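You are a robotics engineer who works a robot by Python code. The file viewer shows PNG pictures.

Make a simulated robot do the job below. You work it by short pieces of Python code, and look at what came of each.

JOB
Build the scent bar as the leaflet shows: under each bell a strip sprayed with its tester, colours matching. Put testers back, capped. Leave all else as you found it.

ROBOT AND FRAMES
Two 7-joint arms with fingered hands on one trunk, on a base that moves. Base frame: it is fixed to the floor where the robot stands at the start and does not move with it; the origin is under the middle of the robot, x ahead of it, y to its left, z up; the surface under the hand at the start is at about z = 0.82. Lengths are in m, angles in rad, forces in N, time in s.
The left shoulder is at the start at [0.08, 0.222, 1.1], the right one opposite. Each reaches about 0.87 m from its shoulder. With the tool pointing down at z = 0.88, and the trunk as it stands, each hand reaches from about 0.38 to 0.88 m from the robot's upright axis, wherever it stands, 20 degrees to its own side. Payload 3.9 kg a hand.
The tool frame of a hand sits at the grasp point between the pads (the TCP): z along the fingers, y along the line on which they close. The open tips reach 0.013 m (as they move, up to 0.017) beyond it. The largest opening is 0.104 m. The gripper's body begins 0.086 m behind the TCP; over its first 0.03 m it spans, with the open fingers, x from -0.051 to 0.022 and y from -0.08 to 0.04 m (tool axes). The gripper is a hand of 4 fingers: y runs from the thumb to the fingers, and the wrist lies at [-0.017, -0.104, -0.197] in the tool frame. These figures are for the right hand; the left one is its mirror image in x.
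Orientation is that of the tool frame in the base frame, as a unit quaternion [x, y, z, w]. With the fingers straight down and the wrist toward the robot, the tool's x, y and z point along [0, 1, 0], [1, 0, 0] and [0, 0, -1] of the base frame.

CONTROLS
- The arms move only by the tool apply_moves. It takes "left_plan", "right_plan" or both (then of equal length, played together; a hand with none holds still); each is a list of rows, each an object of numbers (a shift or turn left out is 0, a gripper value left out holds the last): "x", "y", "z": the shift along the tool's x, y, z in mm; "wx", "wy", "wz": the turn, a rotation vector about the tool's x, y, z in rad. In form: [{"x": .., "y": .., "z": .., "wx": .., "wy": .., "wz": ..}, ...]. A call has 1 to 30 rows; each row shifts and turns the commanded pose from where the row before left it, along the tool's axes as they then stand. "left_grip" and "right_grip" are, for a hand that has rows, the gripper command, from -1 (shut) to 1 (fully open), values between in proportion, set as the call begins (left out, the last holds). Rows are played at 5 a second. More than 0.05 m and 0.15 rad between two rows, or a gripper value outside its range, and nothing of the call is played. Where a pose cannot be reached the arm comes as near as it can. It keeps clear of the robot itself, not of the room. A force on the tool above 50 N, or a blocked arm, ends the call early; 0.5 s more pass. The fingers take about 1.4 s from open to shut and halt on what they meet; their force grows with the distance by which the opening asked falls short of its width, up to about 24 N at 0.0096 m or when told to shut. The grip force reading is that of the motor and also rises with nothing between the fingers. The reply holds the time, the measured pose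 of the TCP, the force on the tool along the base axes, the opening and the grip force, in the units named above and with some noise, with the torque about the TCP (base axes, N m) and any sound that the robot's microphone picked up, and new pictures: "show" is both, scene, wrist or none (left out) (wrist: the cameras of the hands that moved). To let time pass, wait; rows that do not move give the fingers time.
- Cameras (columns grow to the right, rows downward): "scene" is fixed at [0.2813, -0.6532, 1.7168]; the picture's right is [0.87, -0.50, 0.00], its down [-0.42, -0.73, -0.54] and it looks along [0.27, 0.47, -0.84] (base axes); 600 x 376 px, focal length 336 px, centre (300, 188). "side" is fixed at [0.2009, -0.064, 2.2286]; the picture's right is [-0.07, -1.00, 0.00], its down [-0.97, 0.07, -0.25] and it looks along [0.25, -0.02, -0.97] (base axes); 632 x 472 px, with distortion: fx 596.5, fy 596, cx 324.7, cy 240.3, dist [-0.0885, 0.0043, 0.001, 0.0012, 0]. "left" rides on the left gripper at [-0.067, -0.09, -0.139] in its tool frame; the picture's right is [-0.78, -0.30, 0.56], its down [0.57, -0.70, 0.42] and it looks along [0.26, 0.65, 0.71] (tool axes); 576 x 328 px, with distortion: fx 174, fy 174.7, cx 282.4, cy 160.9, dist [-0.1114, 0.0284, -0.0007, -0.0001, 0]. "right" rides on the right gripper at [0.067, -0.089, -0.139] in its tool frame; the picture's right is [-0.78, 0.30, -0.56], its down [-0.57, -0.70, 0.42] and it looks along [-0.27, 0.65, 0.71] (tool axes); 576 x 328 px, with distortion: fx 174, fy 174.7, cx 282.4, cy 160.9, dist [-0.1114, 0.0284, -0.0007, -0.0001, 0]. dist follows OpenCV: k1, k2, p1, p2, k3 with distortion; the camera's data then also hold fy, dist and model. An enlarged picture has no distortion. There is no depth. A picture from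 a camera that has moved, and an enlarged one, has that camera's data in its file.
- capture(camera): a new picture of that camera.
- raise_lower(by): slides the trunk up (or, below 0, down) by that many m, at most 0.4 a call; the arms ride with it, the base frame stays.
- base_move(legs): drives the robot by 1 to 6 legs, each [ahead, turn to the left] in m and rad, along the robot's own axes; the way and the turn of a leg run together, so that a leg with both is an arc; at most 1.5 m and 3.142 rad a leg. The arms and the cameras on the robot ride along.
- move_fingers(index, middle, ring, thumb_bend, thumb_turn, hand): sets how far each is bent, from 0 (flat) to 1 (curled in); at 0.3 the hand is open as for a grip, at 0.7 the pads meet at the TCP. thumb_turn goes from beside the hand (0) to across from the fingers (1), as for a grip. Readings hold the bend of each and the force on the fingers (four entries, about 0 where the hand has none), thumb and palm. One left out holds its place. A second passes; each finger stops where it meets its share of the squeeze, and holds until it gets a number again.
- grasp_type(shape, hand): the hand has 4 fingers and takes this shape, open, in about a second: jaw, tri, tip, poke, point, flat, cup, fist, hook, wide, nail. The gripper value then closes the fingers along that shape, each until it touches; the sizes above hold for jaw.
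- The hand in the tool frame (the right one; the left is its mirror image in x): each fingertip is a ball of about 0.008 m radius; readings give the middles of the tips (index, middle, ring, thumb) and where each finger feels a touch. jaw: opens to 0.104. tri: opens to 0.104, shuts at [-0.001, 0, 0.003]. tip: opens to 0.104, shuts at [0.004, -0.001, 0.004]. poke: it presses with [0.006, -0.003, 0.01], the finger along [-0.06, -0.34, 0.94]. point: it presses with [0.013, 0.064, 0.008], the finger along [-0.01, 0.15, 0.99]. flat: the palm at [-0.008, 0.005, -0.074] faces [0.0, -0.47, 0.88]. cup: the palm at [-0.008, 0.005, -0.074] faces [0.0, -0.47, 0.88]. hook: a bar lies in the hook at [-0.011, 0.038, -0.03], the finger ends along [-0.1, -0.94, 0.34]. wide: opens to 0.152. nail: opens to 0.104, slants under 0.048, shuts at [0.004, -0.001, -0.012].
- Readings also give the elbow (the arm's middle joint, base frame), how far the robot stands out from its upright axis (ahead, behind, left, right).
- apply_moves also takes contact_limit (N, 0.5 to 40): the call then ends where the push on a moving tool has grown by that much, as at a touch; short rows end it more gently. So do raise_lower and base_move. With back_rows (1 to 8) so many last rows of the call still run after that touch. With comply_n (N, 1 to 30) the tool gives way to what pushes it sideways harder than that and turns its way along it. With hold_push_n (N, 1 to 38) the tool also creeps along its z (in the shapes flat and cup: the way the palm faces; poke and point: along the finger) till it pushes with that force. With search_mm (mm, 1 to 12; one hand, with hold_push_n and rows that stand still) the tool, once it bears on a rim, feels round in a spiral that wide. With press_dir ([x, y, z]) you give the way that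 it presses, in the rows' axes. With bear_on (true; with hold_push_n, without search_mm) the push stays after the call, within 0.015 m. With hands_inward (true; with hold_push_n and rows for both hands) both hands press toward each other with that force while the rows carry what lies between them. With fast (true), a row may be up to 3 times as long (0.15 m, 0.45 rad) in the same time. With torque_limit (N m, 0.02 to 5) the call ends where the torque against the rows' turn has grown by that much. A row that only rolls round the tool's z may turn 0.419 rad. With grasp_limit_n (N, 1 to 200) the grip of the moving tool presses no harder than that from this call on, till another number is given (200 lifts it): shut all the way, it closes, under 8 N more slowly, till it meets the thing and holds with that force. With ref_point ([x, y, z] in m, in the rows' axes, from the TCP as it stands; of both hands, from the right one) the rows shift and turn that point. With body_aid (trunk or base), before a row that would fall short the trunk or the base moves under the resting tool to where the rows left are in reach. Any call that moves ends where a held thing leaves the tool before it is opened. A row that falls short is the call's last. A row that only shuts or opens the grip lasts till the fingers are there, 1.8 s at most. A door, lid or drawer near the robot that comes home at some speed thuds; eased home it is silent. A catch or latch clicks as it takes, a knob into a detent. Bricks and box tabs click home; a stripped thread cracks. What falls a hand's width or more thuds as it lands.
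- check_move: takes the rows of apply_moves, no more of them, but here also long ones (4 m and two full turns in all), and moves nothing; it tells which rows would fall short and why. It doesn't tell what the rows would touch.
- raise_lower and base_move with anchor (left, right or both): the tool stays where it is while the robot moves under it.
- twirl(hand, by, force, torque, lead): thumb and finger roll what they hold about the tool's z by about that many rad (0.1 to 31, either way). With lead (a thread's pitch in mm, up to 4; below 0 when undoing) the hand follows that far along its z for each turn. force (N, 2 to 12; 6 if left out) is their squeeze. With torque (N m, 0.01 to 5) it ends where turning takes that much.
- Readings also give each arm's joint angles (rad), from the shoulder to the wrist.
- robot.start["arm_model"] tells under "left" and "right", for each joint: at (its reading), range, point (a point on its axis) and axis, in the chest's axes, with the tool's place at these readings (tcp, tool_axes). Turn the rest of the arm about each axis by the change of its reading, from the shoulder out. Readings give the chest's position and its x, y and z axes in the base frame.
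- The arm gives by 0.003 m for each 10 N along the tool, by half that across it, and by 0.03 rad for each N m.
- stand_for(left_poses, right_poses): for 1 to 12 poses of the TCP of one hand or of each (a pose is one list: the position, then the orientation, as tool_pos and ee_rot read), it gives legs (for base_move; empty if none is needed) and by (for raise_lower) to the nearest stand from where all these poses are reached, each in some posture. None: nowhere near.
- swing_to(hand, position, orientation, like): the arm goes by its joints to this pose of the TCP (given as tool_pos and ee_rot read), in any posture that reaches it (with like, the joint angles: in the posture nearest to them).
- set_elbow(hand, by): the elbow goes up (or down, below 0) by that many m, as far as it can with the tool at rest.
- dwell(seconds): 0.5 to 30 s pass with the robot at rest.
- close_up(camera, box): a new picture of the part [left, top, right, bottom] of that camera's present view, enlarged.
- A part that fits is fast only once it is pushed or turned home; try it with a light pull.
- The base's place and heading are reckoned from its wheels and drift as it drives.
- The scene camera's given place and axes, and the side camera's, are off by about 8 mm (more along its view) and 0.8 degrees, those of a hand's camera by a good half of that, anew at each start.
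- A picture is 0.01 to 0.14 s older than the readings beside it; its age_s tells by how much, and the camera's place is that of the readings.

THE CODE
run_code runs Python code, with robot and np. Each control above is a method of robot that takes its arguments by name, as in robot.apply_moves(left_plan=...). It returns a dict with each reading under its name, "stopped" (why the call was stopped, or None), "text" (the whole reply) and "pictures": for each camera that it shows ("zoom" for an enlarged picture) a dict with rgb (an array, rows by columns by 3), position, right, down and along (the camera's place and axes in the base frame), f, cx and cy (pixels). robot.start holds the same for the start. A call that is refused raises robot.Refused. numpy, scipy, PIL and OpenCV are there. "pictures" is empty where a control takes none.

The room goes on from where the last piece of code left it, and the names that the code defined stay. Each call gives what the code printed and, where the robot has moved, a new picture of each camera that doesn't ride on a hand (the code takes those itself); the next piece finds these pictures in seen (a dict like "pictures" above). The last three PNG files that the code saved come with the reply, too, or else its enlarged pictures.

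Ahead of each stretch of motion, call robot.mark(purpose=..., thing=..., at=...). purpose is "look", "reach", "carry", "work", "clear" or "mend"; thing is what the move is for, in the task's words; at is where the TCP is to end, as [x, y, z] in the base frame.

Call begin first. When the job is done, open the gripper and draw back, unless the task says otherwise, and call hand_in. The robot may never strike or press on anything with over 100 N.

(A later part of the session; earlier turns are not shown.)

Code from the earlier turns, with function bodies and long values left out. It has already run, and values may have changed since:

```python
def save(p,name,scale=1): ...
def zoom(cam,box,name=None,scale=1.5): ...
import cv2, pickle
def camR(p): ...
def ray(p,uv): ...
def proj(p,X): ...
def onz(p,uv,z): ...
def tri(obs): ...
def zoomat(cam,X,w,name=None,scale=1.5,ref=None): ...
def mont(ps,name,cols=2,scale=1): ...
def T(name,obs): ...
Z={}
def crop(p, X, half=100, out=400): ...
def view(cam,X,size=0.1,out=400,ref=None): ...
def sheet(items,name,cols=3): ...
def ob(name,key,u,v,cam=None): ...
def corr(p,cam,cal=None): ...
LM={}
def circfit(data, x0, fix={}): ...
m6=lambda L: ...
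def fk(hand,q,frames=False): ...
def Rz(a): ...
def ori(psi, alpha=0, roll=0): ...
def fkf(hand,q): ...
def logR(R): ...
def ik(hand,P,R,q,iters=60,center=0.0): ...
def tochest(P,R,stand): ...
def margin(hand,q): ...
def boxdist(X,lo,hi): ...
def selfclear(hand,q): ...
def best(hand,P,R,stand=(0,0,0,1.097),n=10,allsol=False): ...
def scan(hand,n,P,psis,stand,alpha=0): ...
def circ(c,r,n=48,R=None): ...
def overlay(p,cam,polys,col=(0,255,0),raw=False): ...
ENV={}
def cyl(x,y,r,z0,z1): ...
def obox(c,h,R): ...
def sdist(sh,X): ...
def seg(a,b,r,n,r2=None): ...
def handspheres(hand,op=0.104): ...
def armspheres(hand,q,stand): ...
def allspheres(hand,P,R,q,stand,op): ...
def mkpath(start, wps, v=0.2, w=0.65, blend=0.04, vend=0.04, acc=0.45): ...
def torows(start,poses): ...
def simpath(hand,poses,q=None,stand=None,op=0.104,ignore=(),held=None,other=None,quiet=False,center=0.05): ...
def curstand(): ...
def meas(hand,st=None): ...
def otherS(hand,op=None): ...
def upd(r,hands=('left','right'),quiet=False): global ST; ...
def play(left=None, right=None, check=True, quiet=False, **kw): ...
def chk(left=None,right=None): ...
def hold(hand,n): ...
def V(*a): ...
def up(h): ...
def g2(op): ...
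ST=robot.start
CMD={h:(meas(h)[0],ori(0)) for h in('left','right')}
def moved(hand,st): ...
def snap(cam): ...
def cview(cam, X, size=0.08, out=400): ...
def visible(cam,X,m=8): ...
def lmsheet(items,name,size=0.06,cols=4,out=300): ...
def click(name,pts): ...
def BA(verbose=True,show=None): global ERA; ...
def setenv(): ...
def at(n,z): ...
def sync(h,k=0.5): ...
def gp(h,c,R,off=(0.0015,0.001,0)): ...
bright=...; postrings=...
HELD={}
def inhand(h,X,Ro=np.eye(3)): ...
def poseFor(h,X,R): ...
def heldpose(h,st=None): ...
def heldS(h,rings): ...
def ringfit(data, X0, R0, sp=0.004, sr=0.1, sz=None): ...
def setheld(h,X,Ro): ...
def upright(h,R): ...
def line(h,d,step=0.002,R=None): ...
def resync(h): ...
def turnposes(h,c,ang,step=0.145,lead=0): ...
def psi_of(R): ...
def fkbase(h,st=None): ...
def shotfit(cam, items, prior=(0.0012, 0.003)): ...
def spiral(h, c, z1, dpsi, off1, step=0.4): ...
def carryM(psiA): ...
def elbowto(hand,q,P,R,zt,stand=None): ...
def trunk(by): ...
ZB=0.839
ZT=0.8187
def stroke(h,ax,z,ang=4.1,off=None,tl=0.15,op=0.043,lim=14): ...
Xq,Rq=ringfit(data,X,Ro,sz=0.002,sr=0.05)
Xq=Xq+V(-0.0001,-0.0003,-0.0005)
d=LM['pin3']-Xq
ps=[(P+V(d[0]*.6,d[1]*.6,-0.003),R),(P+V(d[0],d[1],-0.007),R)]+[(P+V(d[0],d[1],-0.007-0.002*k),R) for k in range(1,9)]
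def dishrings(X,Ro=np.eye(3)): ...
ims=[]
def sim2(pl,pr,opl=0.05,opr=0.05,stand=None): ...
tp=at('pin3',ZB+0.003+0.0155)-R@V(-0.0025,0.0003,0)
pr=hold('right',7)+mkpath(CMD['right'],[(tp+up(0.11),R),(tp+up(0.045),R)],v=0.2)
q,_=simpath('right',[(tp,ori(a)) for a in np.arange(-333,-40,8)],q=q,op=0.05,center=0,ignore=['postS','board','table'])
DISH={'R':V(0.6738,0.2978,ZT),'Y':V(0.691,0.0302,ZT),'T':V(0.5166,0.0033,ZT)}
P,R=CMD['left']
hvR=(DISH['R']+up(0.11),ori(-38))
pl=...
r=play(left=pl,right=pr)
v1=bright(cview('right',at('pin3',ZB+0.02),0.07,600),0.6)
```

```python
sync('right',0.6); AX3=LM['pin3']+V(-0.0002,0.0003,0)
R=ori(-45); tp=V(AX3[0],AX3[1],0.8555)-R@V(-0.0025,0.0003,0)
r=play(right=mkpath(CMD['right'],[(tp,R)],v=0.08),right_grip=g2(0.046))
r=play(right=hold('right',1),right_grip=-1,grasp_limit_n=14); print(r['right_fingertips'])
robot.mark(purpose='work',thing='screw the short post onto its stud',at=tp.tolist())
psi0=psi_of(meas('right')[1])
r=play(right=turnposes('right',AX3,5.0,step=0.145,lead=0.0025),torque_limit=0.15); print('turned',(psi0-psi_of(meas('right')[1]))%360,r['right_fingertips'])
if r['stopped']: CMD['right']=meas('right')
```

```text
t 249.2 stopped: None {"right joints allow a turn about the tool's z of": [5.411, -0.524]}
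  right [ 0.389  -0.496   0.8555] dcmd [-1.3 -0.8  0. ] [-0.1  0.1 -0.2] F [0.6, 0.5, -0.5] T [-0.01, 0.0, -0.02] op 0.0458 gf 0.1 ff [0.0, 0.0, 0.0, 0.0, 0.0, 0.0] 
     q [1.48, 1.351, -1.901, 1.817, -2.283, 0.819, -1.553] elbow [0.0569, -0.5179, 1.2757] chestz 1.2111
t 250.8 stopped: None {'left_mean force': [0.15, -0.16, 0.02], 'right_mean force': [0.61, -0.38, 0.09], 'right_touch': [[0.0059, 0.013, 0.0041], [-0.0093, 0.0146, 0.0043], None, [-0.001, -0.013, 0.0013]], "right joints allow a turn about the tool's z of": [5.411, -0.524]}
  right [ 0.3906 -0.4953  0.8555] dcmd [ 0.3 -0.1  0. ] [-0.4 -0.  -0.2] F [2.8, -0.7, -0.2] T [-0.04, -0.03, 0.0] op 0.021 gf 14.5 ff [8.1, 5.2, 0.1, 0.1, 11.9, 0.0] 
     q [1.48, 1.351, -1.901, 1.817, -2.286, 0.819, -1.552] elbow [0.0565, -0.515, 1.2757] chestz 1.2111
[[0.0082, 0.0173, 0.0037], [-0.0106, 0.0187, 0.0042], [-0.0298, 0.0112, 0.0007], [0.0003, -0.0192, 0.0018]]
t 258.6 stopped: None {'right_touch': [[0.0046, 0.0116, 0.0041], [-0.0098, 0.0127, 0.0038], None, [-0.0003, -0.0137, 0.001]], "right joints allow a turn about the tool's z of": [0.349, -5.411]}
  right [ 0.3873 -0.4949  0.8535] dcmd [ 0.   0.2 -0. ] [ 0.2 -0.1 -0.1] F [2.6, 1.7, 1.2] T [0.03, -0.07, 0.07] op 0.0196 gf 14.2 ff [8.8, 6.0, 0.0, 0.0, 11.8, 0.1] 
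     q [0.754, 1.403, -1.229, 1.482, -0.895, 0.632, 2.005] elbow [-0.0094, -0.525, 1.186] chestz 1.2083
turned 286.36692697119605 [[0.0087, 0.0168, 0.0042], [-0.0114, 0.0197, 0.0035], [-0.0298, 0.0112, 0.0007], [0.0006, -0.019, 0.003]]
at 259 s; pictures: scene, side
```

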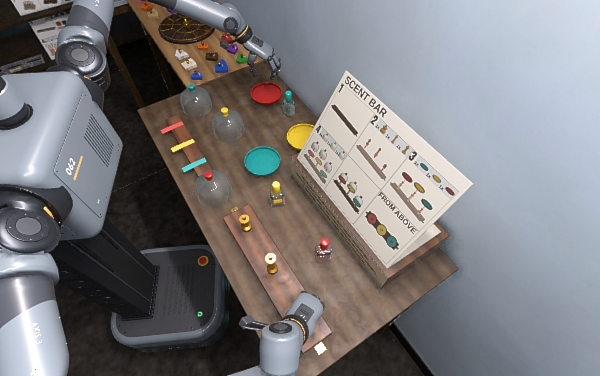

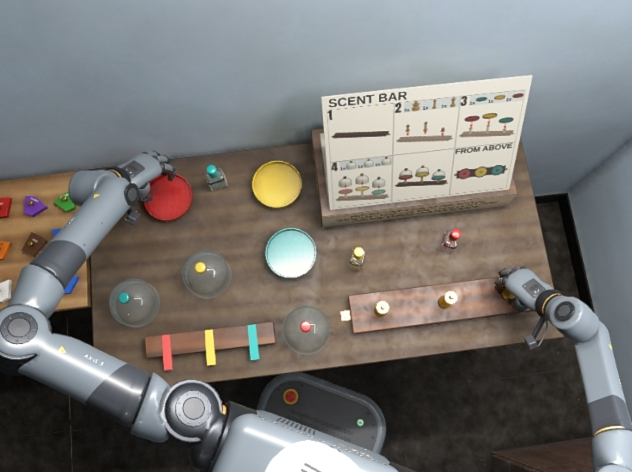

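```python
tmp=ENV.pop('postS')
for k in range(4):
    r=stroke('right',AX3+V(0.0005,0,0),0.8548,ang=5.0)
    if r is None or r['stopped']: break
    if abs(meas('right')[0][2]-CMD['right'][0][2])>0.002: sync('right',0.7)
ENV['postS']=tmp
```

```text
t 263.6 stopped: None {"right joints allow a turn about the tool's z of": [5.411, -0.524]}
  right [ 0.3904 -0.4948  0.8541] dcmd [-0.4  0.4 -0.7] [ 0.1 -0.2  0.2] F [0.5, -1.0, -0.9] T [-0.01, 0.01, -0.01] op 0.042 gf 0.1 ff [0.0, 0.0, 0.1, 0.1, 0.0, 0.1] 
     q [1.477, 1.353, -1.902, 1.817, -2.292, 0.808, -1.55] elbow [0.0556, -0.5161, 1.2745] chestz 1.2124
   grip F [2.4, -0.3, -0.3] [[0.0072, 0.0159, 0.0045], [-0.0109, 0.0177, 0.0043], [-0.0297, 0.011, 0.0012], [0.0, -0.0216, 0.0012]]
t 273.2 stopped: None {'right_touch': [[0.0063, 0.0116, 0.0044], [-0.0104, 0.0133, 0.0038], None, [-0.0013, -0.0143, 0.0014]], "right joints allow a turn about the tool's z of": [0.349, -5.411]}
  right [ 0.3871 -0.4945  0.853 ] dcmd [-0.7  0.6 -0.8] [ 0.6 -0.2 -0.5] F [3.4, 0.9, 0.4] T [0.06, -0.07, 0.03] op 0.0182 gf 14.0 ff [8.1, 7.2, 0.0, 0.1, 10.6, 0.1] 
     q [0.716, 1.395, -1.176, 1.48, -0.922, 0.642, 2.023] elbow [-0.0143, -0.5249, 1.1801] chestz 1.2096
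   turned 286.77978337599257 [[0.0078, 0.0149, 0.0044], [-0.0113, 0.0173, 0.0045], [-0.0297, 0.011, 0.0012], [0.0013, -0.0185, 0.0014]]
t 278.3 stopped: None {"right joints allow a turn about the tool's z of": [5.411, -0.524]}
  right [ 0.3907 -0.4943  0.8566] dcmd [-0.1  0.9  1.8] [-0.1 -0.1 -0.3] F [-1.2, 1.0, -0.1] T [0.02, 0.0, -0.03] op 0.0437 gf 0.0 ff [0.1, 0.1, 0.0, 0.1, 0.1, 0.0] 
     q [1.471, 1.358, -1.887, 1.822, -2.281, 0.824, -1.555] elbow [0.0556, -0.5143, 1.2769] chestz 1.2114
   grip F [-0.1, -0.2, 0.2] [[0.0085, 0.0195, 0.0042], [-0.0099, 0.0206, 0.0045], [-0.0312, 0.0131, 0.0004], [0.0001, -0.0187, 0.0033]]
t 288.3 stopped: None {'right_touch': [[0.0054, 0.0135, 0.003], [-0.0098, 0.0146, 0.0011], None, [0.0008, -0.0131, 0.0008]], "right joints allow a turn about the tool's z of": [0.349, -5.585]}
  right [ 0.386  -0.494   0.8557] dcmd [-1.8  1.1  1.9] [-0.1 -0.2 -0.5] F [-2.7, 1.9, -0.3] T [0.02, 0.02, 0.04] op 0.0214 gf 13.3 ff [4.7, 4.2, 0.0, 0.1, 8.7, 0.0] 
     q [0.723, 1.4, -1.19, 1.487, -0.929, 0.63, 2.026] elbow [-0.0145, -0.526, 1.1819] chestz 1.2115
   turned 286.31106558025283 [[0.0076, 0.0182, 0.0045], [-0.0111, 0.0206, 0.0038], [-0.031, 0.0152, 0.0012], [0.0009, -0.0176, 0.0022]]
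t 294.2 stopped: None {"right joints allow a turn about the tool's z of": [5.411, -0.524]}
  right [ 0.3893 -0.4939  0.8567] dcmd [-1.5  1.3  1.9] [-0.3 -0.2 -0.8] F [0.6, -0.3, 0.0] T [0.0, -0.01, -0.01] op 0.0423 gf 0.1 ff [0.0, 0.1, 0.1, 0.0, 0.1, 0.0] 
     q [1.445, 1.36, -1.857, 1.824, -2.293, 0.84, -1.555] elbow [0.0537, -0.5214, 1.2726] chestz 1.2124
   grip F [0.0, 0.2, -0.7] [[0.0082, 0.0202, 0.0036], [-0.011, 0.0203, 0.0045], [-0.0307, 0.014, 0.0002], [0.0006, -0.0194, 0.0034]]
t 303.5 stopped: None {'right_touch': [[0.004, 0.0127, 0.0053], [-0.0082, 0.0159, 0.0062], None, [-0.0027, -0.0129, 0.0054]], "right joints allow a turn about the tool's z of": [0.349, -5.585]}
  right [ 0.3861 -0.4942  0.859 ] dcmd [-1.7  0.9  5.2] [ 0.3 -0.2 -0.9] F [0.8, 0.7, 3.8] T [0.01, 0.01, 0.07] op 0.021 gf 5.2 ff [0.6, 3.7, 0.1, 0.0, 3.8, 0.0] 
     q [0.721, 1.407, -1.18, 1.494, -0.93, 0.637, 2.044] elbow [-0.0154, -0.5252, 1.1852] chestz 1.2113
   turned 286.57539507479805 [[0.0084, 0.0167, 0.0032], [-0.0115, 0.0212, 0.0052], [-0.0307, 0.014, 0.0002], [-0.0002, -0.0177, 0.0029]]
t 308.6 stopped: None {"right joints allow a turn about the tool's z of": [5.411, -0.524]}
  right [ 0.3914 -0.4968  0.8556] dcmd [ 0.6 -1.6  0.8] [-0.3  0.1 -0.4] F [-0.4, -0.6, -0.4] T [-0.01, 0.0, 0.01] op 0.0416 gf 0.1 ff [0.0, 0.0, 0.0, 0.1, 0.0, 0.1] 
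     q [1.443, 1.351, -1.857, 1.813, -2.29, 0.84, -1.557] elbow [0.0571, -0.5185, 1.2711] chestz 1.212
   grip F [-1.7, 1.3, 0.1] [[0.0077, 0.0177, 0.0038], [-0.0106, 0.02, 0.0043], [-0.0309, 0.0138, 0.0009], [-0.0004, -0.02, 0.003]]
t 311.9 stopped: stopped in row 5 (right hand): the torque grew by the amount asked; the commanded pose is now the measured one {'right_touch': [[0.0054, 0.0109, 0.0019], [-0.0107, 0.0154, 0.0028], None, [-0.002, -0.0123, 0.0011]], "right joints allow a turn about the tool's z of": [4.712, -1.047], 'stopped in row 5 (right hand)': 'the torque grew by the amount asked; the commanded pose is now the measured one'}
  right [ 0.3952 -0.4954  0.8532] dcmd [ 6.2  4.3 -1.1] [  0.    0.2 112.1] F [2.7, 2.8, -0.3] T [-0.01, 0.01, 0.16] op 0.0227 gf 13.4 ff [7.4, 5.4, 0.1, 0.0, 10.5, 0.0] 
     q [1.431, 1.162, -1.792, 1.674, -2.147, 1.255, -1.107] elbow [0.1057, -0.5056, 1.2521] chestz 1.2112
   turned 34.64589065643758 [[0.008, 0.0151, 0.0039], [-0.0106, 0.02, 0.0043], [-0.0309, 0.0138, 0.0009], [-0.0012, -0.0179, 0.0018]]
at 312 s; pictures: scene, side
```

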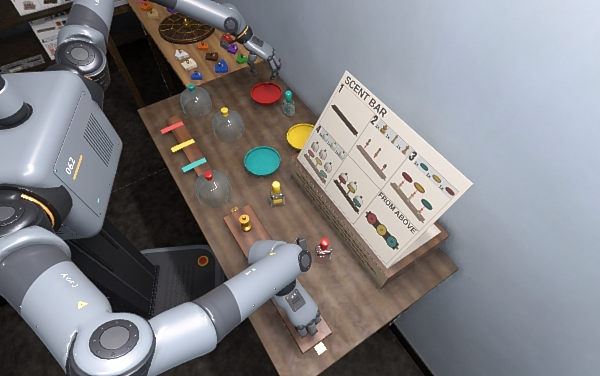

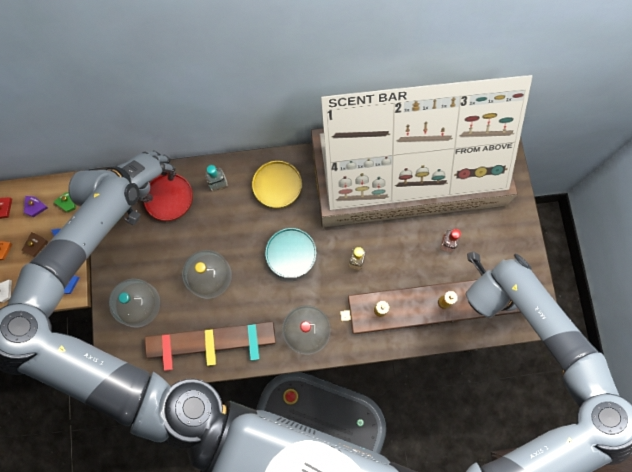

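```python
ENV['postS']=cyl(*LM['pin3'][:2],0.015,ZB,ZB+0.042)
def dishS(h,off):
    X=np.array([p for z in(0.015,0.023) for p in circ([0,0,0],0.057,25)[:-1]+[0,0,0.018-z]]+[[0,0,0.012]])+off
    return X,np.array([0.003]*48+[0.008])
SEAT={'T':at('pin3',ZB+0.030),'R':at('pin1',ZB+0.055),'Y':at('pin2',ZB+0.080)}
P,R=CMD['right']
for psi,psi2 in [(20,-45),(40,-45),(55,-30)]:
    g=(DISH['T']+up(0.018),ori(psi)); hv=(g[0]+up(0.06),g[1])
    ps=mkpath(CMD['right'],[(P+up(0.14),R),(V(0.47,-0.2,1.0),ori(-25)),(hv[0]+up(0.08),hv[1]),hv,g],v=0.24,blend=0.06)
    q,_=simpath('right',ps,op=0.14,center=0,ignore=['dishT','postS','board','table'],other=otherS('right'))
    t=(SEAT['T']+up(0.018),ori(psi2))
    ps=mkpath(g,[(g[0]+up(0.15),g[1]),(V(0.45,-0.3,0.99),ori(psi2)),(t[0]+up(0.1),t[1]),t],v=0.24,blend=0.06)
    q,_=simpath('right',ps,q=q,op=0.12,center=0,ignore=['dishT','postS','table'],held=dishS('right',V(-0.005,0,0)),other=otherS('right'))
for psi,psi2 in [(-38,-50),(-38,-80),(-38,-120)]:
    g=(DISH['R']+up(0.018),ori(psi))
    q,_=simpath('left',mkpath(CMD['left'],[g]),op=0.14,center=0,ignore=['dishR','table'])
    t=(SEAT['R']+up(0.018),ori(psi2))
    ps=mkpath(g,[(g[0]+up(0.15),g[1]),(V(0.52,0.0,0.99),ori(-70)),(t[0]+up(0.08),t[1]),t],v=0.24,blend=0.06)
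    q,_=simpath('left',ps,q=q,op=0.12,center=0,ignore=['dishR','postM','table'],held=dishS('left',V(0.005,0,0)))
```

```text
right rows 22 ikerr 0.000 margin 0.54 self 0.089 dq 0.14 elbowz 1.20 [(27, 'dishY', 21, 'hand')] q [ 1.51  0.24 -1.67  1.34 -2.14  0.72 -2.14]
right rows 21 ikerr 0.000 margin 0.51 self 0.091 dq 0.14 elbowz 1.21 [(30, 'board', 20, 'held')] q [ 1.47  1.44 -1.82  1.87 -2.22  0.86 -1.66]
right rows 25 ikerr 0.000 margin 0.15 self 0.095 dq 0.20 elbowz 1.18 [(24, 'dishY', 24, 'hand')] q [ 1.42  0.29 -1.64  1.26 -1.79  0.55 -2.85]
right rows 24 ikerr 0.000 margin 0.16 self 0.097 dq 0.19 elbowz 1.18 [(30, 'board', 23, 'held'), (34, 'dishY', 0, 'hand')] q [ 1.49  1.43 -1.84  1.86 -2.22  0.85 -1.65]
right rows 27 ikerr 0.109 margin 0.03 self 0.104 dq 0.23 elbowz 1.20 [(34, 'dishY', 26, 'hand')] q [ 1.52  0.39 -1.72  1.29 -1.76  0.44 -2.97]
right rows 24 ikerr 0.110 margin 0.03 self 0.106 dq 0.19 elbowz 1.22 [(30, 'board', 23, 'held')] q [ 1.38  1.51 -1.74  1.85 -2.14  0.66 -2.01]
left rows 5 ikerr 0.000 margin 0.49 self 0.189 dq 0.07 elbowz 1.27 [(29, 'wall', 0, 'hand'), (32, 'botT', 3, 'hand')] q [ 1.06  1.71 -1.72  1.59  2.37 -0.31 -0.73]
left rows 20 ikerr 0.001 margin 0.03 self 0.107 dq 0.94 elbowz 1.27 [(35, 'wall', 0, 'hand')] q [ 2.    0.68 -2.29  2.33  0.41 -0.8   2.21]
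left rows 5 ikerr 0.000 margin 0.49 self 0.189 dq 0.07 elbowz 1.27 [(29, 'wall', 0, 'hand'), (32, 'botT', 3, 'hand')] q [ 1.06  1.71 -1.72  1.59  2.37 -0.31 -0.73]
left rows 20 ikerr 0.001 margin 0.03 self 0.146 dq 0.56 elbowz 1.09 [(35, 'wall', 0, 'hand')] q [ 0.79  0.86 -1.2   2.31  0.66 -1.07  0.63]
left rows 5 ikerr 0.000 margin 0.49 self 0.189 dq 0.07 elbowz 1.27 [(29, 'wall', 0, 'hand'), (32, 'botT', 3, 'hand')] q [ 1.06  1.71 -1.72  1.59  2.37 -0.31 -0.73]
left rows 21 ikerr 0.000 margin 0.09 self 0.151 dq 0.13 elbowz 1.23 [(35, 'wall', 0, 'hand')] q [ 1.38  0.96 -1.57  2.16  1.59 -0.63 -0.3 ]
at 312 s; pictures: none, as the robot has not moved
```

```python
def gw(op): return float(np.clip(2*op/0.152-1,-1,1))
robot.mark(purpose='clear',thing='short post',at=(CMD['right'][0]+up(0.14)).tolist())
r=upd(robot.grasp_type(shape='wide',hand='right'),('right',)); print(r['right_fingertips'])
P,R=CMD['right']; Rg=ori(20); gT=DISH['T']+up(0.018)-Rg@V(-0.005,0.001,0)
ps=mkpath(CMD['right'],[(P+up(0.14),R),(V(0.46,-0.2,1.0),ori(-25)),(gT+up(0.13),Rg),(gT+up(0.045),Rg)],v=0.24,blend=0.06)
simpath('right',ps,op=0.152,center=0,ignore=['postS','board','table'],other=otherS('right'))
robot.mark(purpose='reach',thing='teal dish',at=gT.tolist())
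r=play(right=ps,right_grip=gw(0.14)); print(r['right_fingertips'],r['right_bend'])
snap('right'); v1=bright(cview('right',DISH['T']+up(0.026),0.2,800),0.8)
mont([overlay(v1,'right',dishrings(DISH['T']))],'a.png',1)
snap('scene'); snap('side'); LM['topS']=at('pin3',ZB+0.042); lmsheet([('topS','scene'),('topS','side'),('capT','right'),('knobY','right'),('capY','right')],'b.png')
```

```text
t 312.8 stopped: None 
  right [ 0.3938 -0.4966  0.8534] dcmd [-1.4 -1.2  0.2] [-0.1  0.1 -0.1] F [0.3, -0.1, 0.2] T [-0.01, 0.0, 0.03] op 0.1431 gf 0.0 ff [0.0, 0.0, 0.0, 0.0, 0.0, 0.0] 
     q [1.431, 1.162, -1.792, 1.674, -2.145, 1.258, -1.107] elbow [0.1057, -0.5056, 1.2521] chestz 1.2107
[[0.0146, 0.0803, -0.0133], [-0.0104, 0.0786, -0.0101], [-0.0367, 0.0789, -0.0148], [-0.0006, -0.0819, -0.0122]]
right rows 21 ikerr 0.000 margin 0.52 self 0.093 dq 0.14 elbowz 1.22 [] q [ 1.58  0.29 -1.62  1.42 -2.07  0.77 -2.16]
t 317.7 stopped: None {"right joints allow a turn about the tool's z of": [1.396, -0.349]}
  right [0.5146 0.0074 0.8828] dcmd [ 0.6 -0.3  1.1] [ 0.   0.  -0.3] F [-0.7, -0.5, -1.0] T [-0.04, 0.01, 0.0] op 0.1393 gf 0.1 ff [0.0, 0.0, 0.0, 0.1, 0.0, 0.0] 
     q [1.576, 0.284, -1.611, 1.412, -2.073, 0.782, -2.162] elbow [0.2738, -0.3201, 1.2215] chestz 1.2103
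[[0.0139, 0.0769, -0.0089], [-0.0109, 0.0774, -0.0083], [-0.0376, 0.0778, -0.0122], [0.0003, -0.0789, -0.0095]] [0.19, 0.2, 0.17, 0.0, 0.96]
at 318 s; pictures: scene, side, a.png, b.png
```

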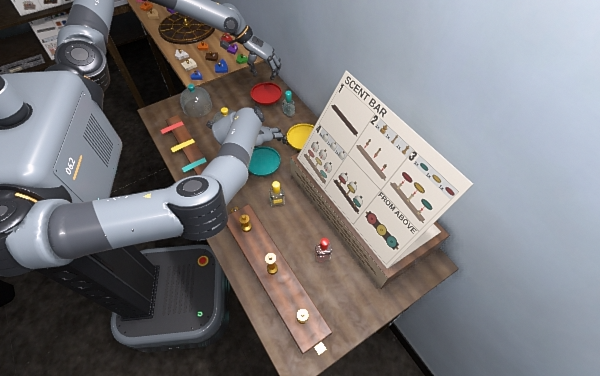

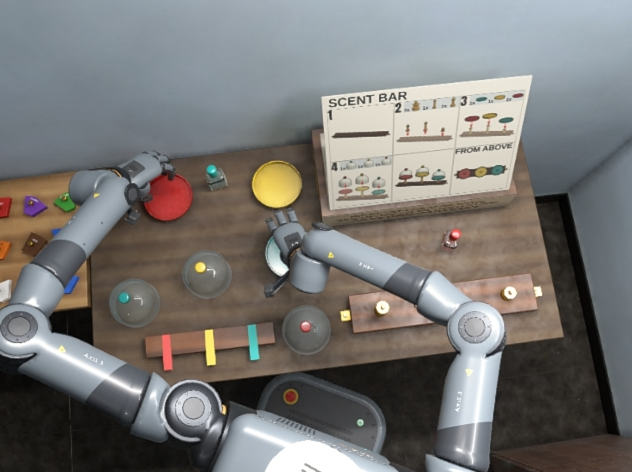

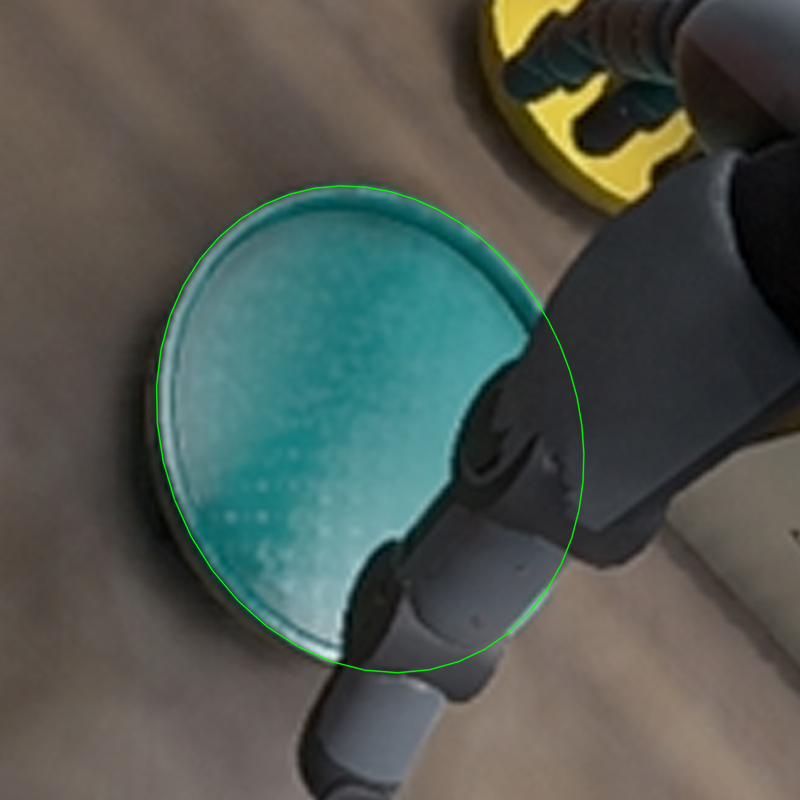

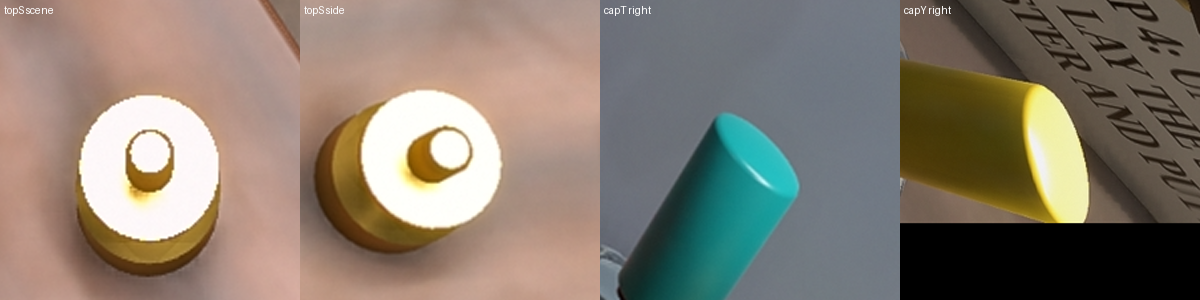

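```python
click('b.png',[(150,151),(451,150)])
sync('right',0.6); gT=DISH['T']+up(0.016)-Rg@V(-0.005,0.0005,0)
r=play(right=mkpath(CMD['right'],[(gT,Rg)],v=0.08))
r=play(right=hold('right',1),right_grip=-1,grasp_limit_n=16); print(r['right_fingertips'])
snap('right'); v1=bright(cview('right',DISH['T']+up(0.026),0.2,800),0.8)
mont([overlay(v1,'right',dishrings(DISH['T']))],'a.png',1)
```

```text
t 318.9 stopped: None {"right joints allow a turn about the tool's z of": [1.222, -0.349]}
  right [0.5123 0.0074 0.8329] dcmd [-2.1 -0.4 -1.8] [ 0.   0.  -0.3] F [-0.6, 0.5, 0.5] T [-0.01, 0.0, 0.02] op 0.1393 gf 0.0 ff [0.0, 0.1, 0.1, 0.0, 0.1, 0.0] 
     q [1.506, 0.222, -1.662, 1.339, -2.154, 0.73, -2.126] elbow [0.2763, -0.308, 1.1933] chestz 1.2103
t 320.8 stopped: None {'left_mean force': [0.02, -0.27, 0.2], 'right_mean force': [-0.1, 0.02, 0.82], 'right_touch': [[0.0106, 0.0564, -0.0092], [-0.0103, 0.0612, 0.001], [-0.0311, 0.0549, -0.0011], [0.0001, -0.0578, -0.0075]], "right joints allow a turn about the tool's z of": [1.222, -0.349]}
  right [0.5129 0.0075 0.8371] dcmd [-1.5 -0.3  2.4] [-0.1 -0.1  0.3] F [-1.7, 0.3, 1.9] T [0.0, 0.06, 0.0] op 0.114 gf 16.1 ff [9.5, 5.9, 1.7, 0.0, 18.7, 0.0] 
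     q [1.51, 0.225, -1.662, 1.34, -2.145, 0.724, -2.14] elbow [0.2771, -0.3097, 1.1954] chestz 1.2104
[[0.0131, 0.0637, 0.0003], [-0.011, 0.0655, 0.0007], [-0.035, 0.0599, -0.0007], [0.0007, -0.0643, -0.001]]
at 321 s; pictures: scene, side, a.png
```

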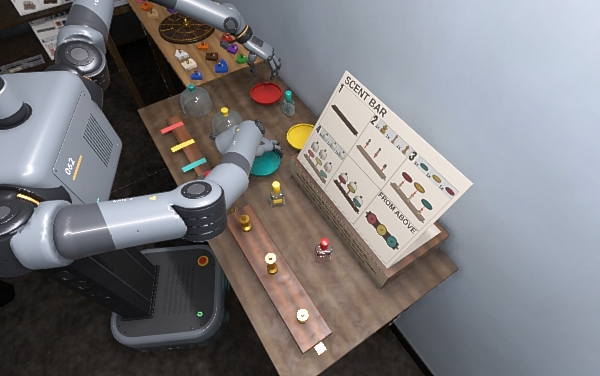

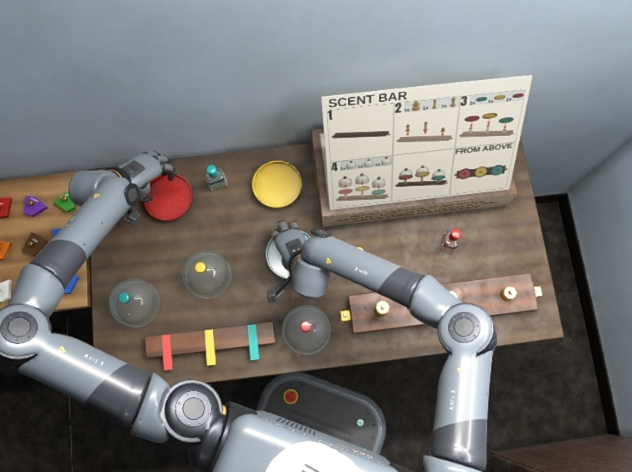

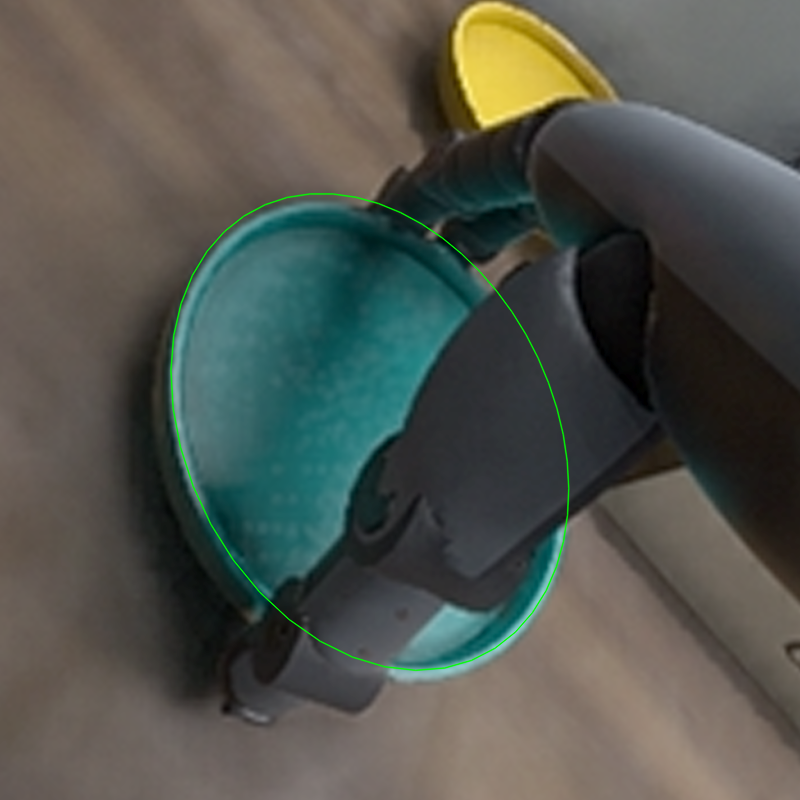

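```python
P,R=meas('right'); HELD['right']=(R.T@(DISH['T']-P)+V(0,-0.0025,0),R.T); ENV.pop('dishT')
robot.mark(purpose='carry',thing='teal dish onto the short post',at=(SEAT['T']+up(0.018)).tolist())
r=play(right=mkpath(CMD['right'],[(CMD['right'][0]+up(0.035),CMD['right'][1])],v=0.08)); print(r['right_fingertips'])
snap('right'); snap('scene'); snap('left'); X,Ro=heldpose('right')
v1=bright(cview('right',X+up(0.026),0.2,700),0.8); v3=bright(cview('scene',X+up(0.02),0.16,700),0.8)
mont([overlay(v1,'right',dishrings(X,Ro)),overlay(v3,'scene',dishrings(X,Ro))],'a.png',2)
if visible('left',X): mont([bright(cview('left',X+up(0.015),0.2,700))],'b.png',1)
```

```text
t 321.9 stopped: None {'right_touch': [[0.0112, 0.0575, -0.0082], [-0.0099, 0.0617, 0.0013], [-0.0311, 0.0543, 0.0007], [0.0, -0.0581, -0.0081]], "right joints allow a turn about the tool's z of": [1.396, -0.349]}
  right [0.5152 0.0079 0.8694] dcmd [ 0.8  0.1 -0.3] [0.1 0.1 0.2] F [-1.1, -0.5, -2.1] T [0.0, 0.01, 0.02] op 0.1135 gf 15.7 ff [10.3, 6.8, 3.3, 0.0, 19.9, 0.0] 
     q [1.562, 0.272, -1.63, 1.396, -2.086, 0.761, -2.161] elbow [0.274, -0.3185, 1.2159] chestz 1.211
[[0.0127, 0.0628, -0.0004], [-0.011, 0.0655, 0.0007], [-0.0354, 0.0589, 0.0007], [0.0007, -0.0643, -0.001]]
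at 322 s; pictures: scene, side, a.png, b.png
```

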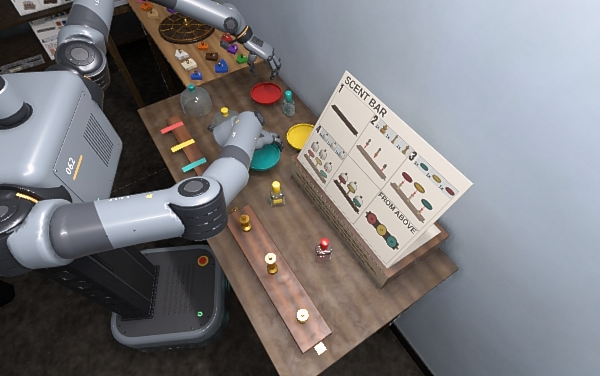

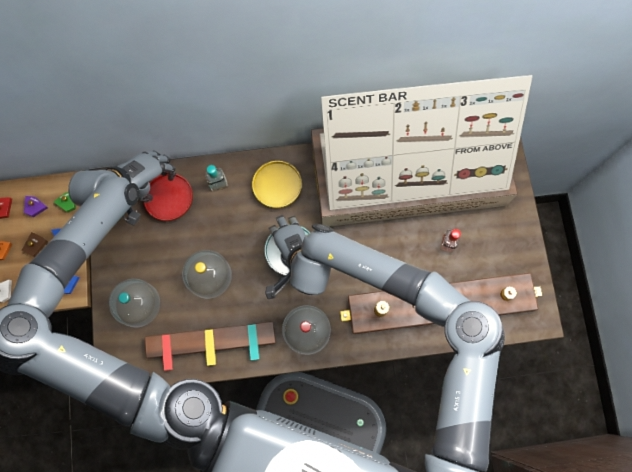

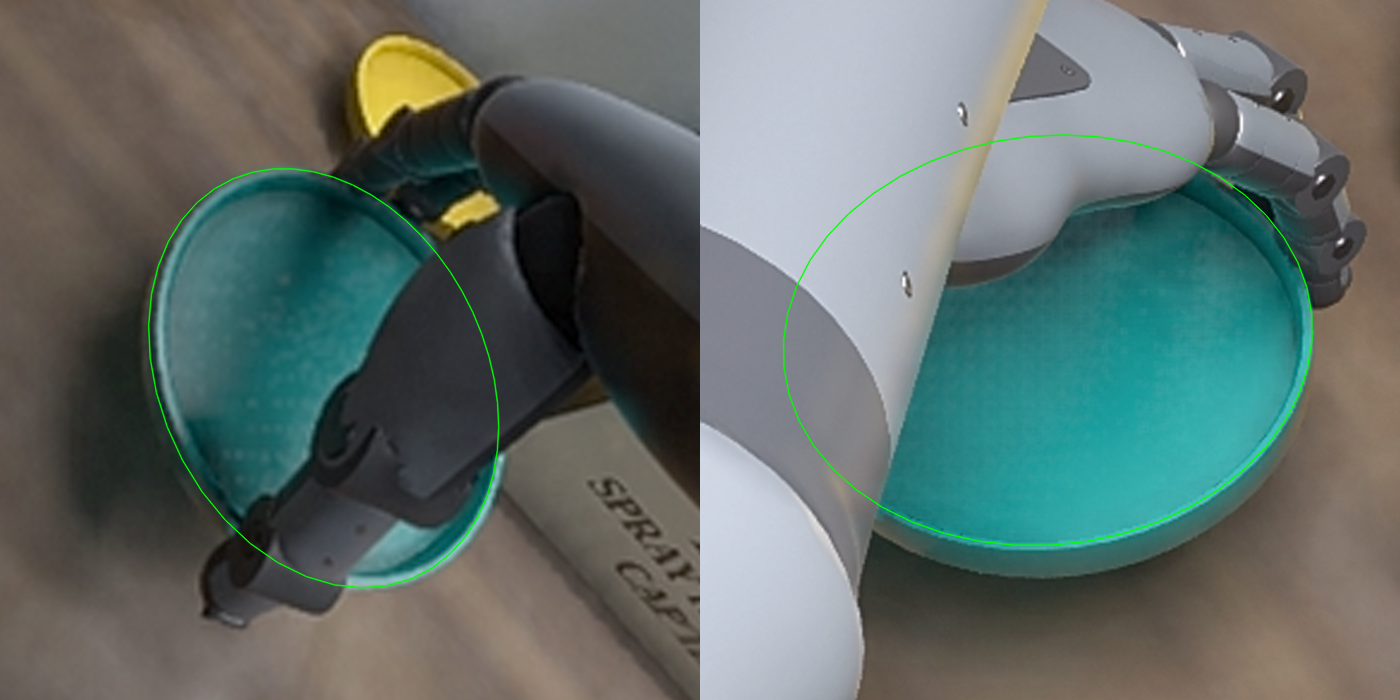

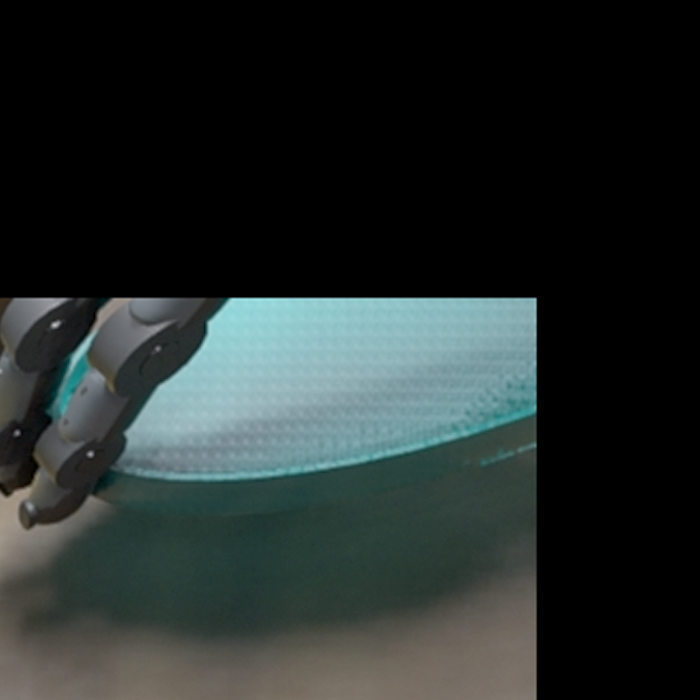

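```python
def dishheld(h):
    X=np.array([p for z,rad in((0.015,0.057),(0.023,0.057),(0.003,0.025)) for p in circ([0,0,z],rad,25)[:-1]]); return HELD[h][0]+X@HELD[h][1].T,np.full(len(X),0.003)
P,R=CMD['right']; R2=ori(-45); tgt=poseFor('right',at('pin3',ZB+0.042+0.010),R2)
ps=mkpath(CMD['right'],[(P+up(0.11),R),(V(0.45,-0.27,0.985),ori(-25)),(tgt[0]+up(0.07),R2),tgt],v=0.2,blend=0.06)
simpath('right',ps,op=0.12,center=0,ignore=['table'],held=dishheld('right'),other=otherS('right'))
r=play(right=ps); print(r['right_fingertips'])
snap('right'); snap('scene'); snap('side'); X,Ro=heldpose('right'); print(X-LM['pin3'])
v1=bright(cview('right',X+up(0.026),0.16,800),0.8); v3=bright(cview('scene',X+up(0.026),0.14,800),0.8); v4=bright(cview('side',X+up(0.026),0.14,800),0.8)
mont([overlay(v1,'right',dishrings(X,Ro)),overlay(v3,'scene',dishrings(X,Ro))],'a.png',2); mont([overlay(v4,'side',dishrings(X,Ro))],'b.png',1)
```

```text
right rows 20 ikerr 0.000 margin 0.49 self 0.093 dq 0.10 elbowz 1.22 [(13, 'postS', 19, 'held')] q [ 1.49  1.46 -1.78  1.88 -2.17  0.89 -1.71]
t 326.4 stopped: None {'right_touch': [[0.0121, 0.0569, -0.0092], [-0.0097, 0.0604, 0.0007], [-0.0322, 0.0536, 0.0], [0.0009, -0.058, -0.008]], "right joints allow a turn about the tool's z of": [5.411, -0.524]}
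  right [ 0.3904 -0.495   0.9095] dcmd [-2.5 -0.8  0.1] [-0.   0.1  0.2] F [0.5, -0.1, -1.0] T [0.0, 0.03, 0.01] op 0.1129 gf 15.6 ff [9.3, 6.0, 3.6, 0.0, 18.2, 0.1] 
     q [1.473, 1.47, -1.761, 1.887, -2.173, 0.895, -1.717] elbow [0.0239, -0.5207, 1.2853] chestz 1.2111
[[0.0127, 0.0628, -0.0004], [-0.011, 0.0655, 0.0007], [-0.0348, 0.0587, 0.0007], [0.0011, -0.065, -0.0008]]
[-0.0026 -0.0009  0.0422]
at 326 s; pictures: scene, side, a.png, b.png
```

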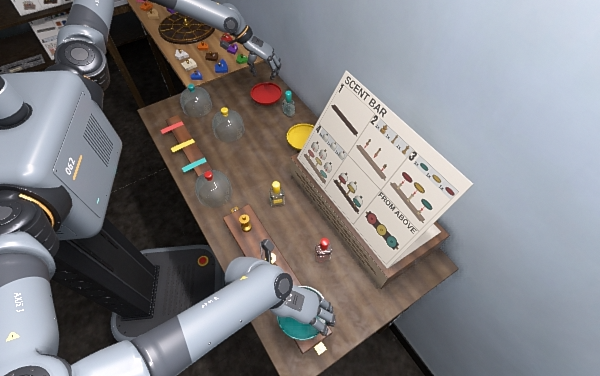

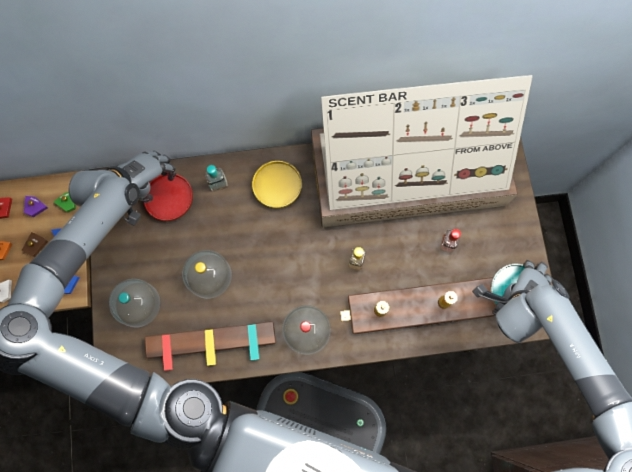

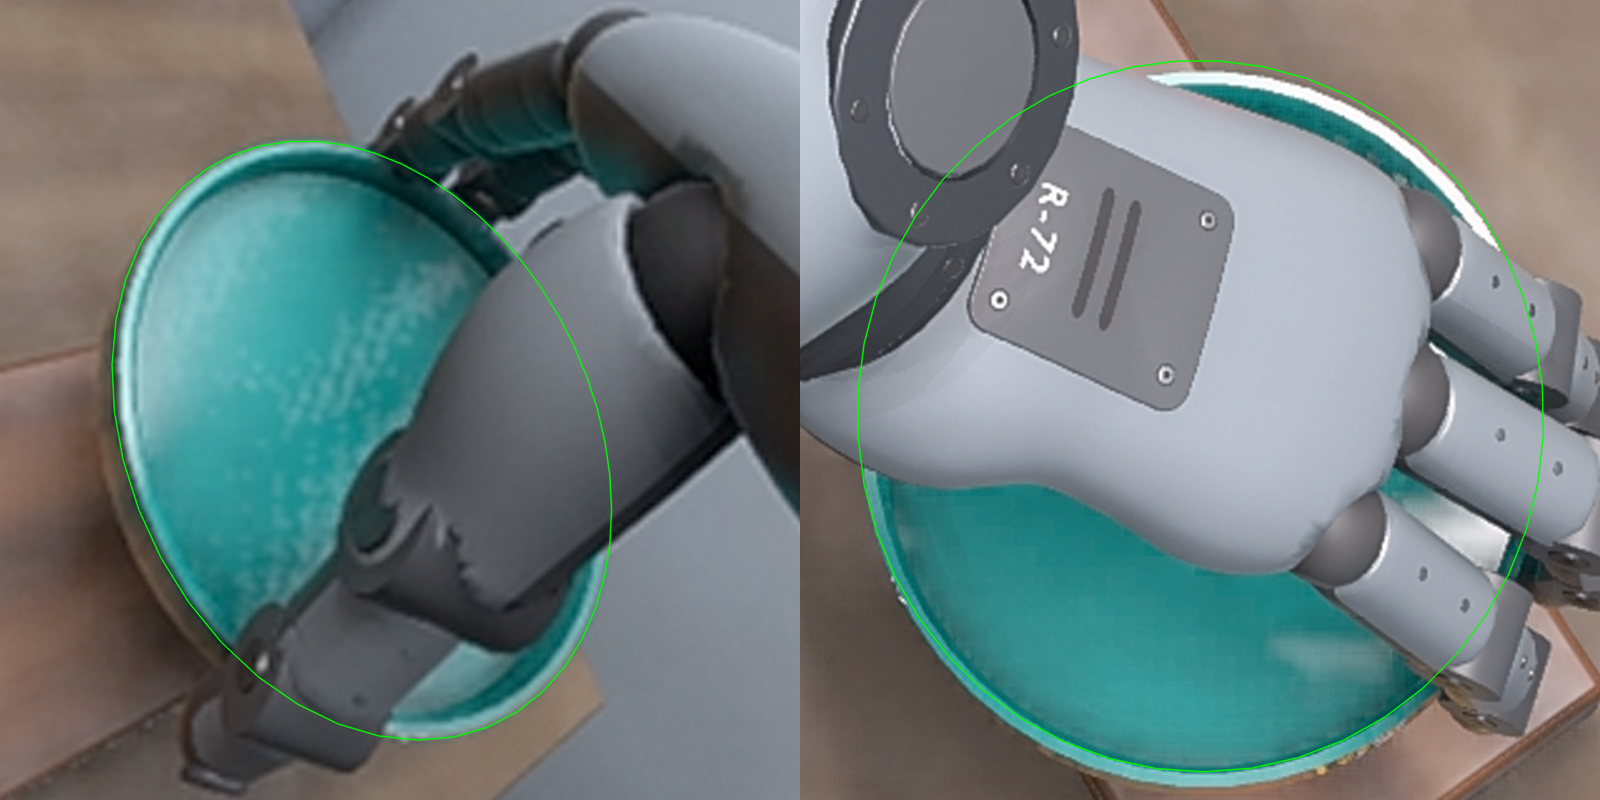

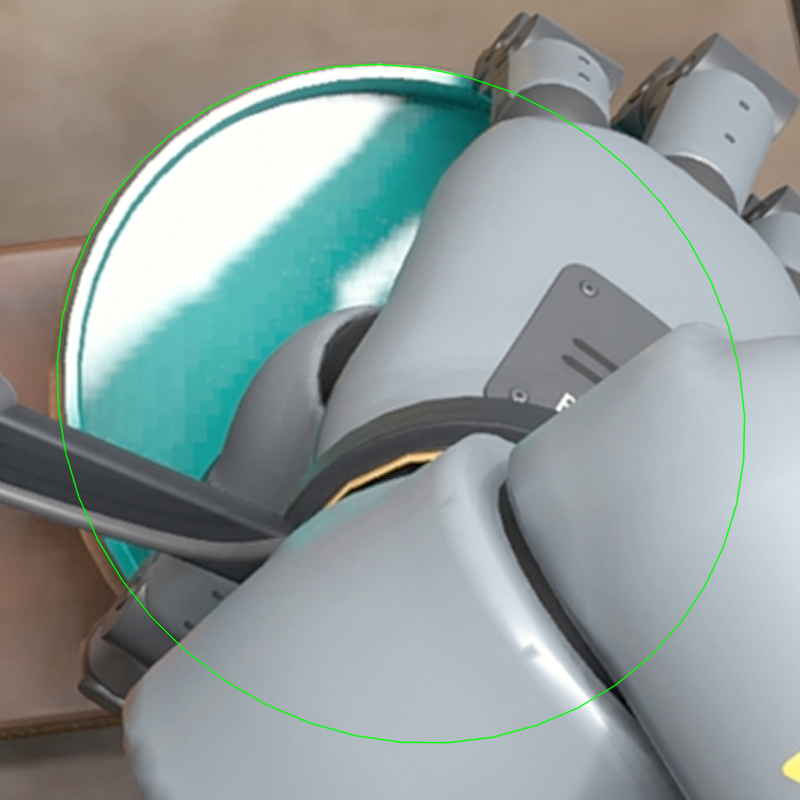

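```python
def bandpts(v,cam,X,Ro,mask,rad=0.058,z=0.026,n=48,w=0.004):
    # centre of the bright rim band along normals of the predicted circle
    q=corr(v,cam); C=circ(X+Ro[:,2]*z,rad,n+1,Ro); uv=proj(q,C); g=v['rgb'].astype(np.float32).sum(2); g=cv2.GaussianBlur(g,(0,0),1.5); out=[]
    s=w*q['f']/np.linalg.norm(X-q['position'])
    for i in range(n):
        t=uv[i+1]-uv[i-1 if i else n-1]; nn=np.array([t[1],-t[0]])/np.linalg.norm(t)
        if not mask(*uv[i]): continue
        k=np.linspace(-s,s,41); pts=uv[i]+k[:,None]*nn
        val=cv2.remap(g,pts[:,0].astype(np.float32)[None],pts[:,1].astype(np.float32)[None],cv2.INTER_LINEAR)[0]
        out.append(tuple(pts[val.argmax()]))
    return out
data=[(v3,'scene',.026,.058,[(400,78),(600,131),(680,225),(400,779),(200,717),(105,590),(580,724)]),
      (v4,'side',.026,.058,[(370,72),(150,163),(72,400),(90,270)]),
      (v1,'right',.026,.058,[(300,147),(123,370),(170,207),(410,733),(600,560),(540,680),(180,555)])]
Xq,Rq=ringfit(data,X,Ro,sz=0.002,sr=0.05); print(Xq-LM['pin3'])
Xs,Rs=ringfit(data[:2],X,Ro,sz=0.0015,sr=0.01); print(Xs-LM['pin3'])
Xh,Rh=ringfit(data[2:],X,Ro,sz=0.002,sr=0.05); print(Xh-LM['pin3'])
mont([overlay(v,c,[circ(Xq+Rq[:,2]*.026,.058,R=Rq)]) for v,c in((v1,'right'),(v3,'scene'),(v4,'side'))],'a.png',3,0.7)
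```

```text
shift mm [ 0.5 -1.3 -0.8] +- [0.1 0.2 0.2] axis lean deg [-1.9  0.3] +- [0.3 0.3] rms mm 1.46
[-0.0021 -0.0022  0.0415]
shift mm [ 1.8 -0.9 -3.9] +- [0.3 0.3 0.5] axis lean deg [-3.4 -1.3] +- [0.5 0.5] rms mm 1.35
[-0.0008 -0.0018  0.0383]
shift mm [-0.5  3.1  1.9] +- [0.2 0.4 0.3] axis lean deg [ 0.7 -2.8] +- [0.4 0.4] rms mm 0.43
[-0.0031  0.0022  0.0442]
at 326 s; pictures: a.png
```

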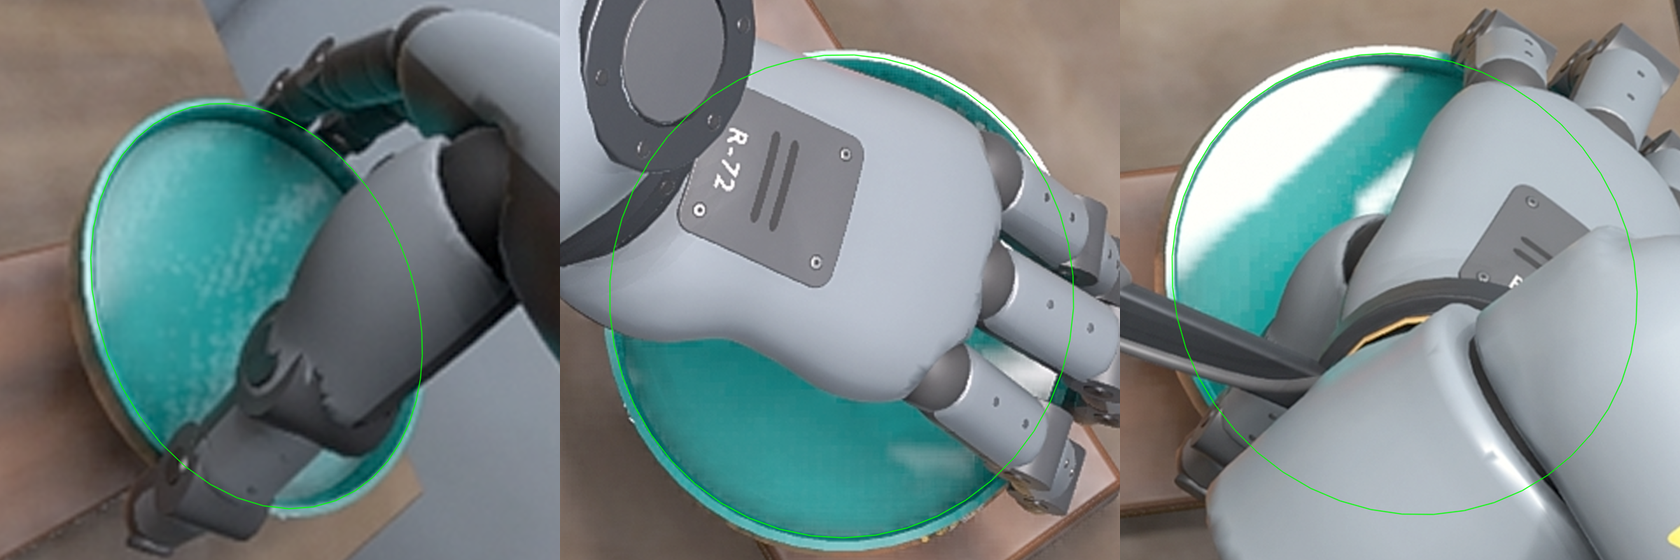

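```python
for rad in(0.0585,0.059,0.0595,0.060):
    d2=[(a,b,c,rad,e) for a,b,c,_,e in data]; print(rad,end=' '); Xq,Rq=ringfit(d2,X,Ro,sz=0.002,sr=0.05); print('   ',Xq-LM['pin3'])
a=bright(cview('scene',X+up(0.026)+V(-0.03,-0.05,0),0.04,500),0.8); b=bright(cview('scene',X+up(0.026)+V(0.045,0.04,0),0.04,500),0.8); c=bright(cview('right',X+up(0.026)+meas('right')[1]@V(0.058,0,0),0.04,500),0.8)
rings=[circ(X+Ro[:,2]*.026,r_,200,R=Ro) for r_ in(0.056,0.06)]
mont([overlay(a,'scene',rings),overlay(b,'scene',rings),overlay(c,'right',rings)],'a.png',3)
```

```text
0.0585 shift mm [ 0.3 -1.1 -1.1] +- [0.1 0.2 0.2] axis lean deg [-1.3 -0.5] +- [0.3 0.3] rms mm 1.06
    [-0.0023 -0.002   0.0411]
0.059 shift mm [ 0.1 -0.9 -1.4] +- [0.1 0.2 0.2] axis lean deg [-0.6 -1.3] +- [0.3 0.3] rms mm 0.77
    [-0.0025 -0.0018  0.0408]
0.0595 shift mm [-0.1 -0.6 -1.8] +- [0.1 0.2 0.2] axis lean deg [ 0.1 -2.3] +- [0.3 0.3] rms mm 0.71
    [-0.0027 -0.0015  0.0405]
0.06 shift mm [-0.4 -0.3 -2.1] +- [0.1 0.2 0.2] axis lean deg [ 0.9 -3.3] +- [0.3 0.3] rms mm 0.93
    [-0.0029 -0.0012  0.0401]
at 326 s; pictures: a.png
```

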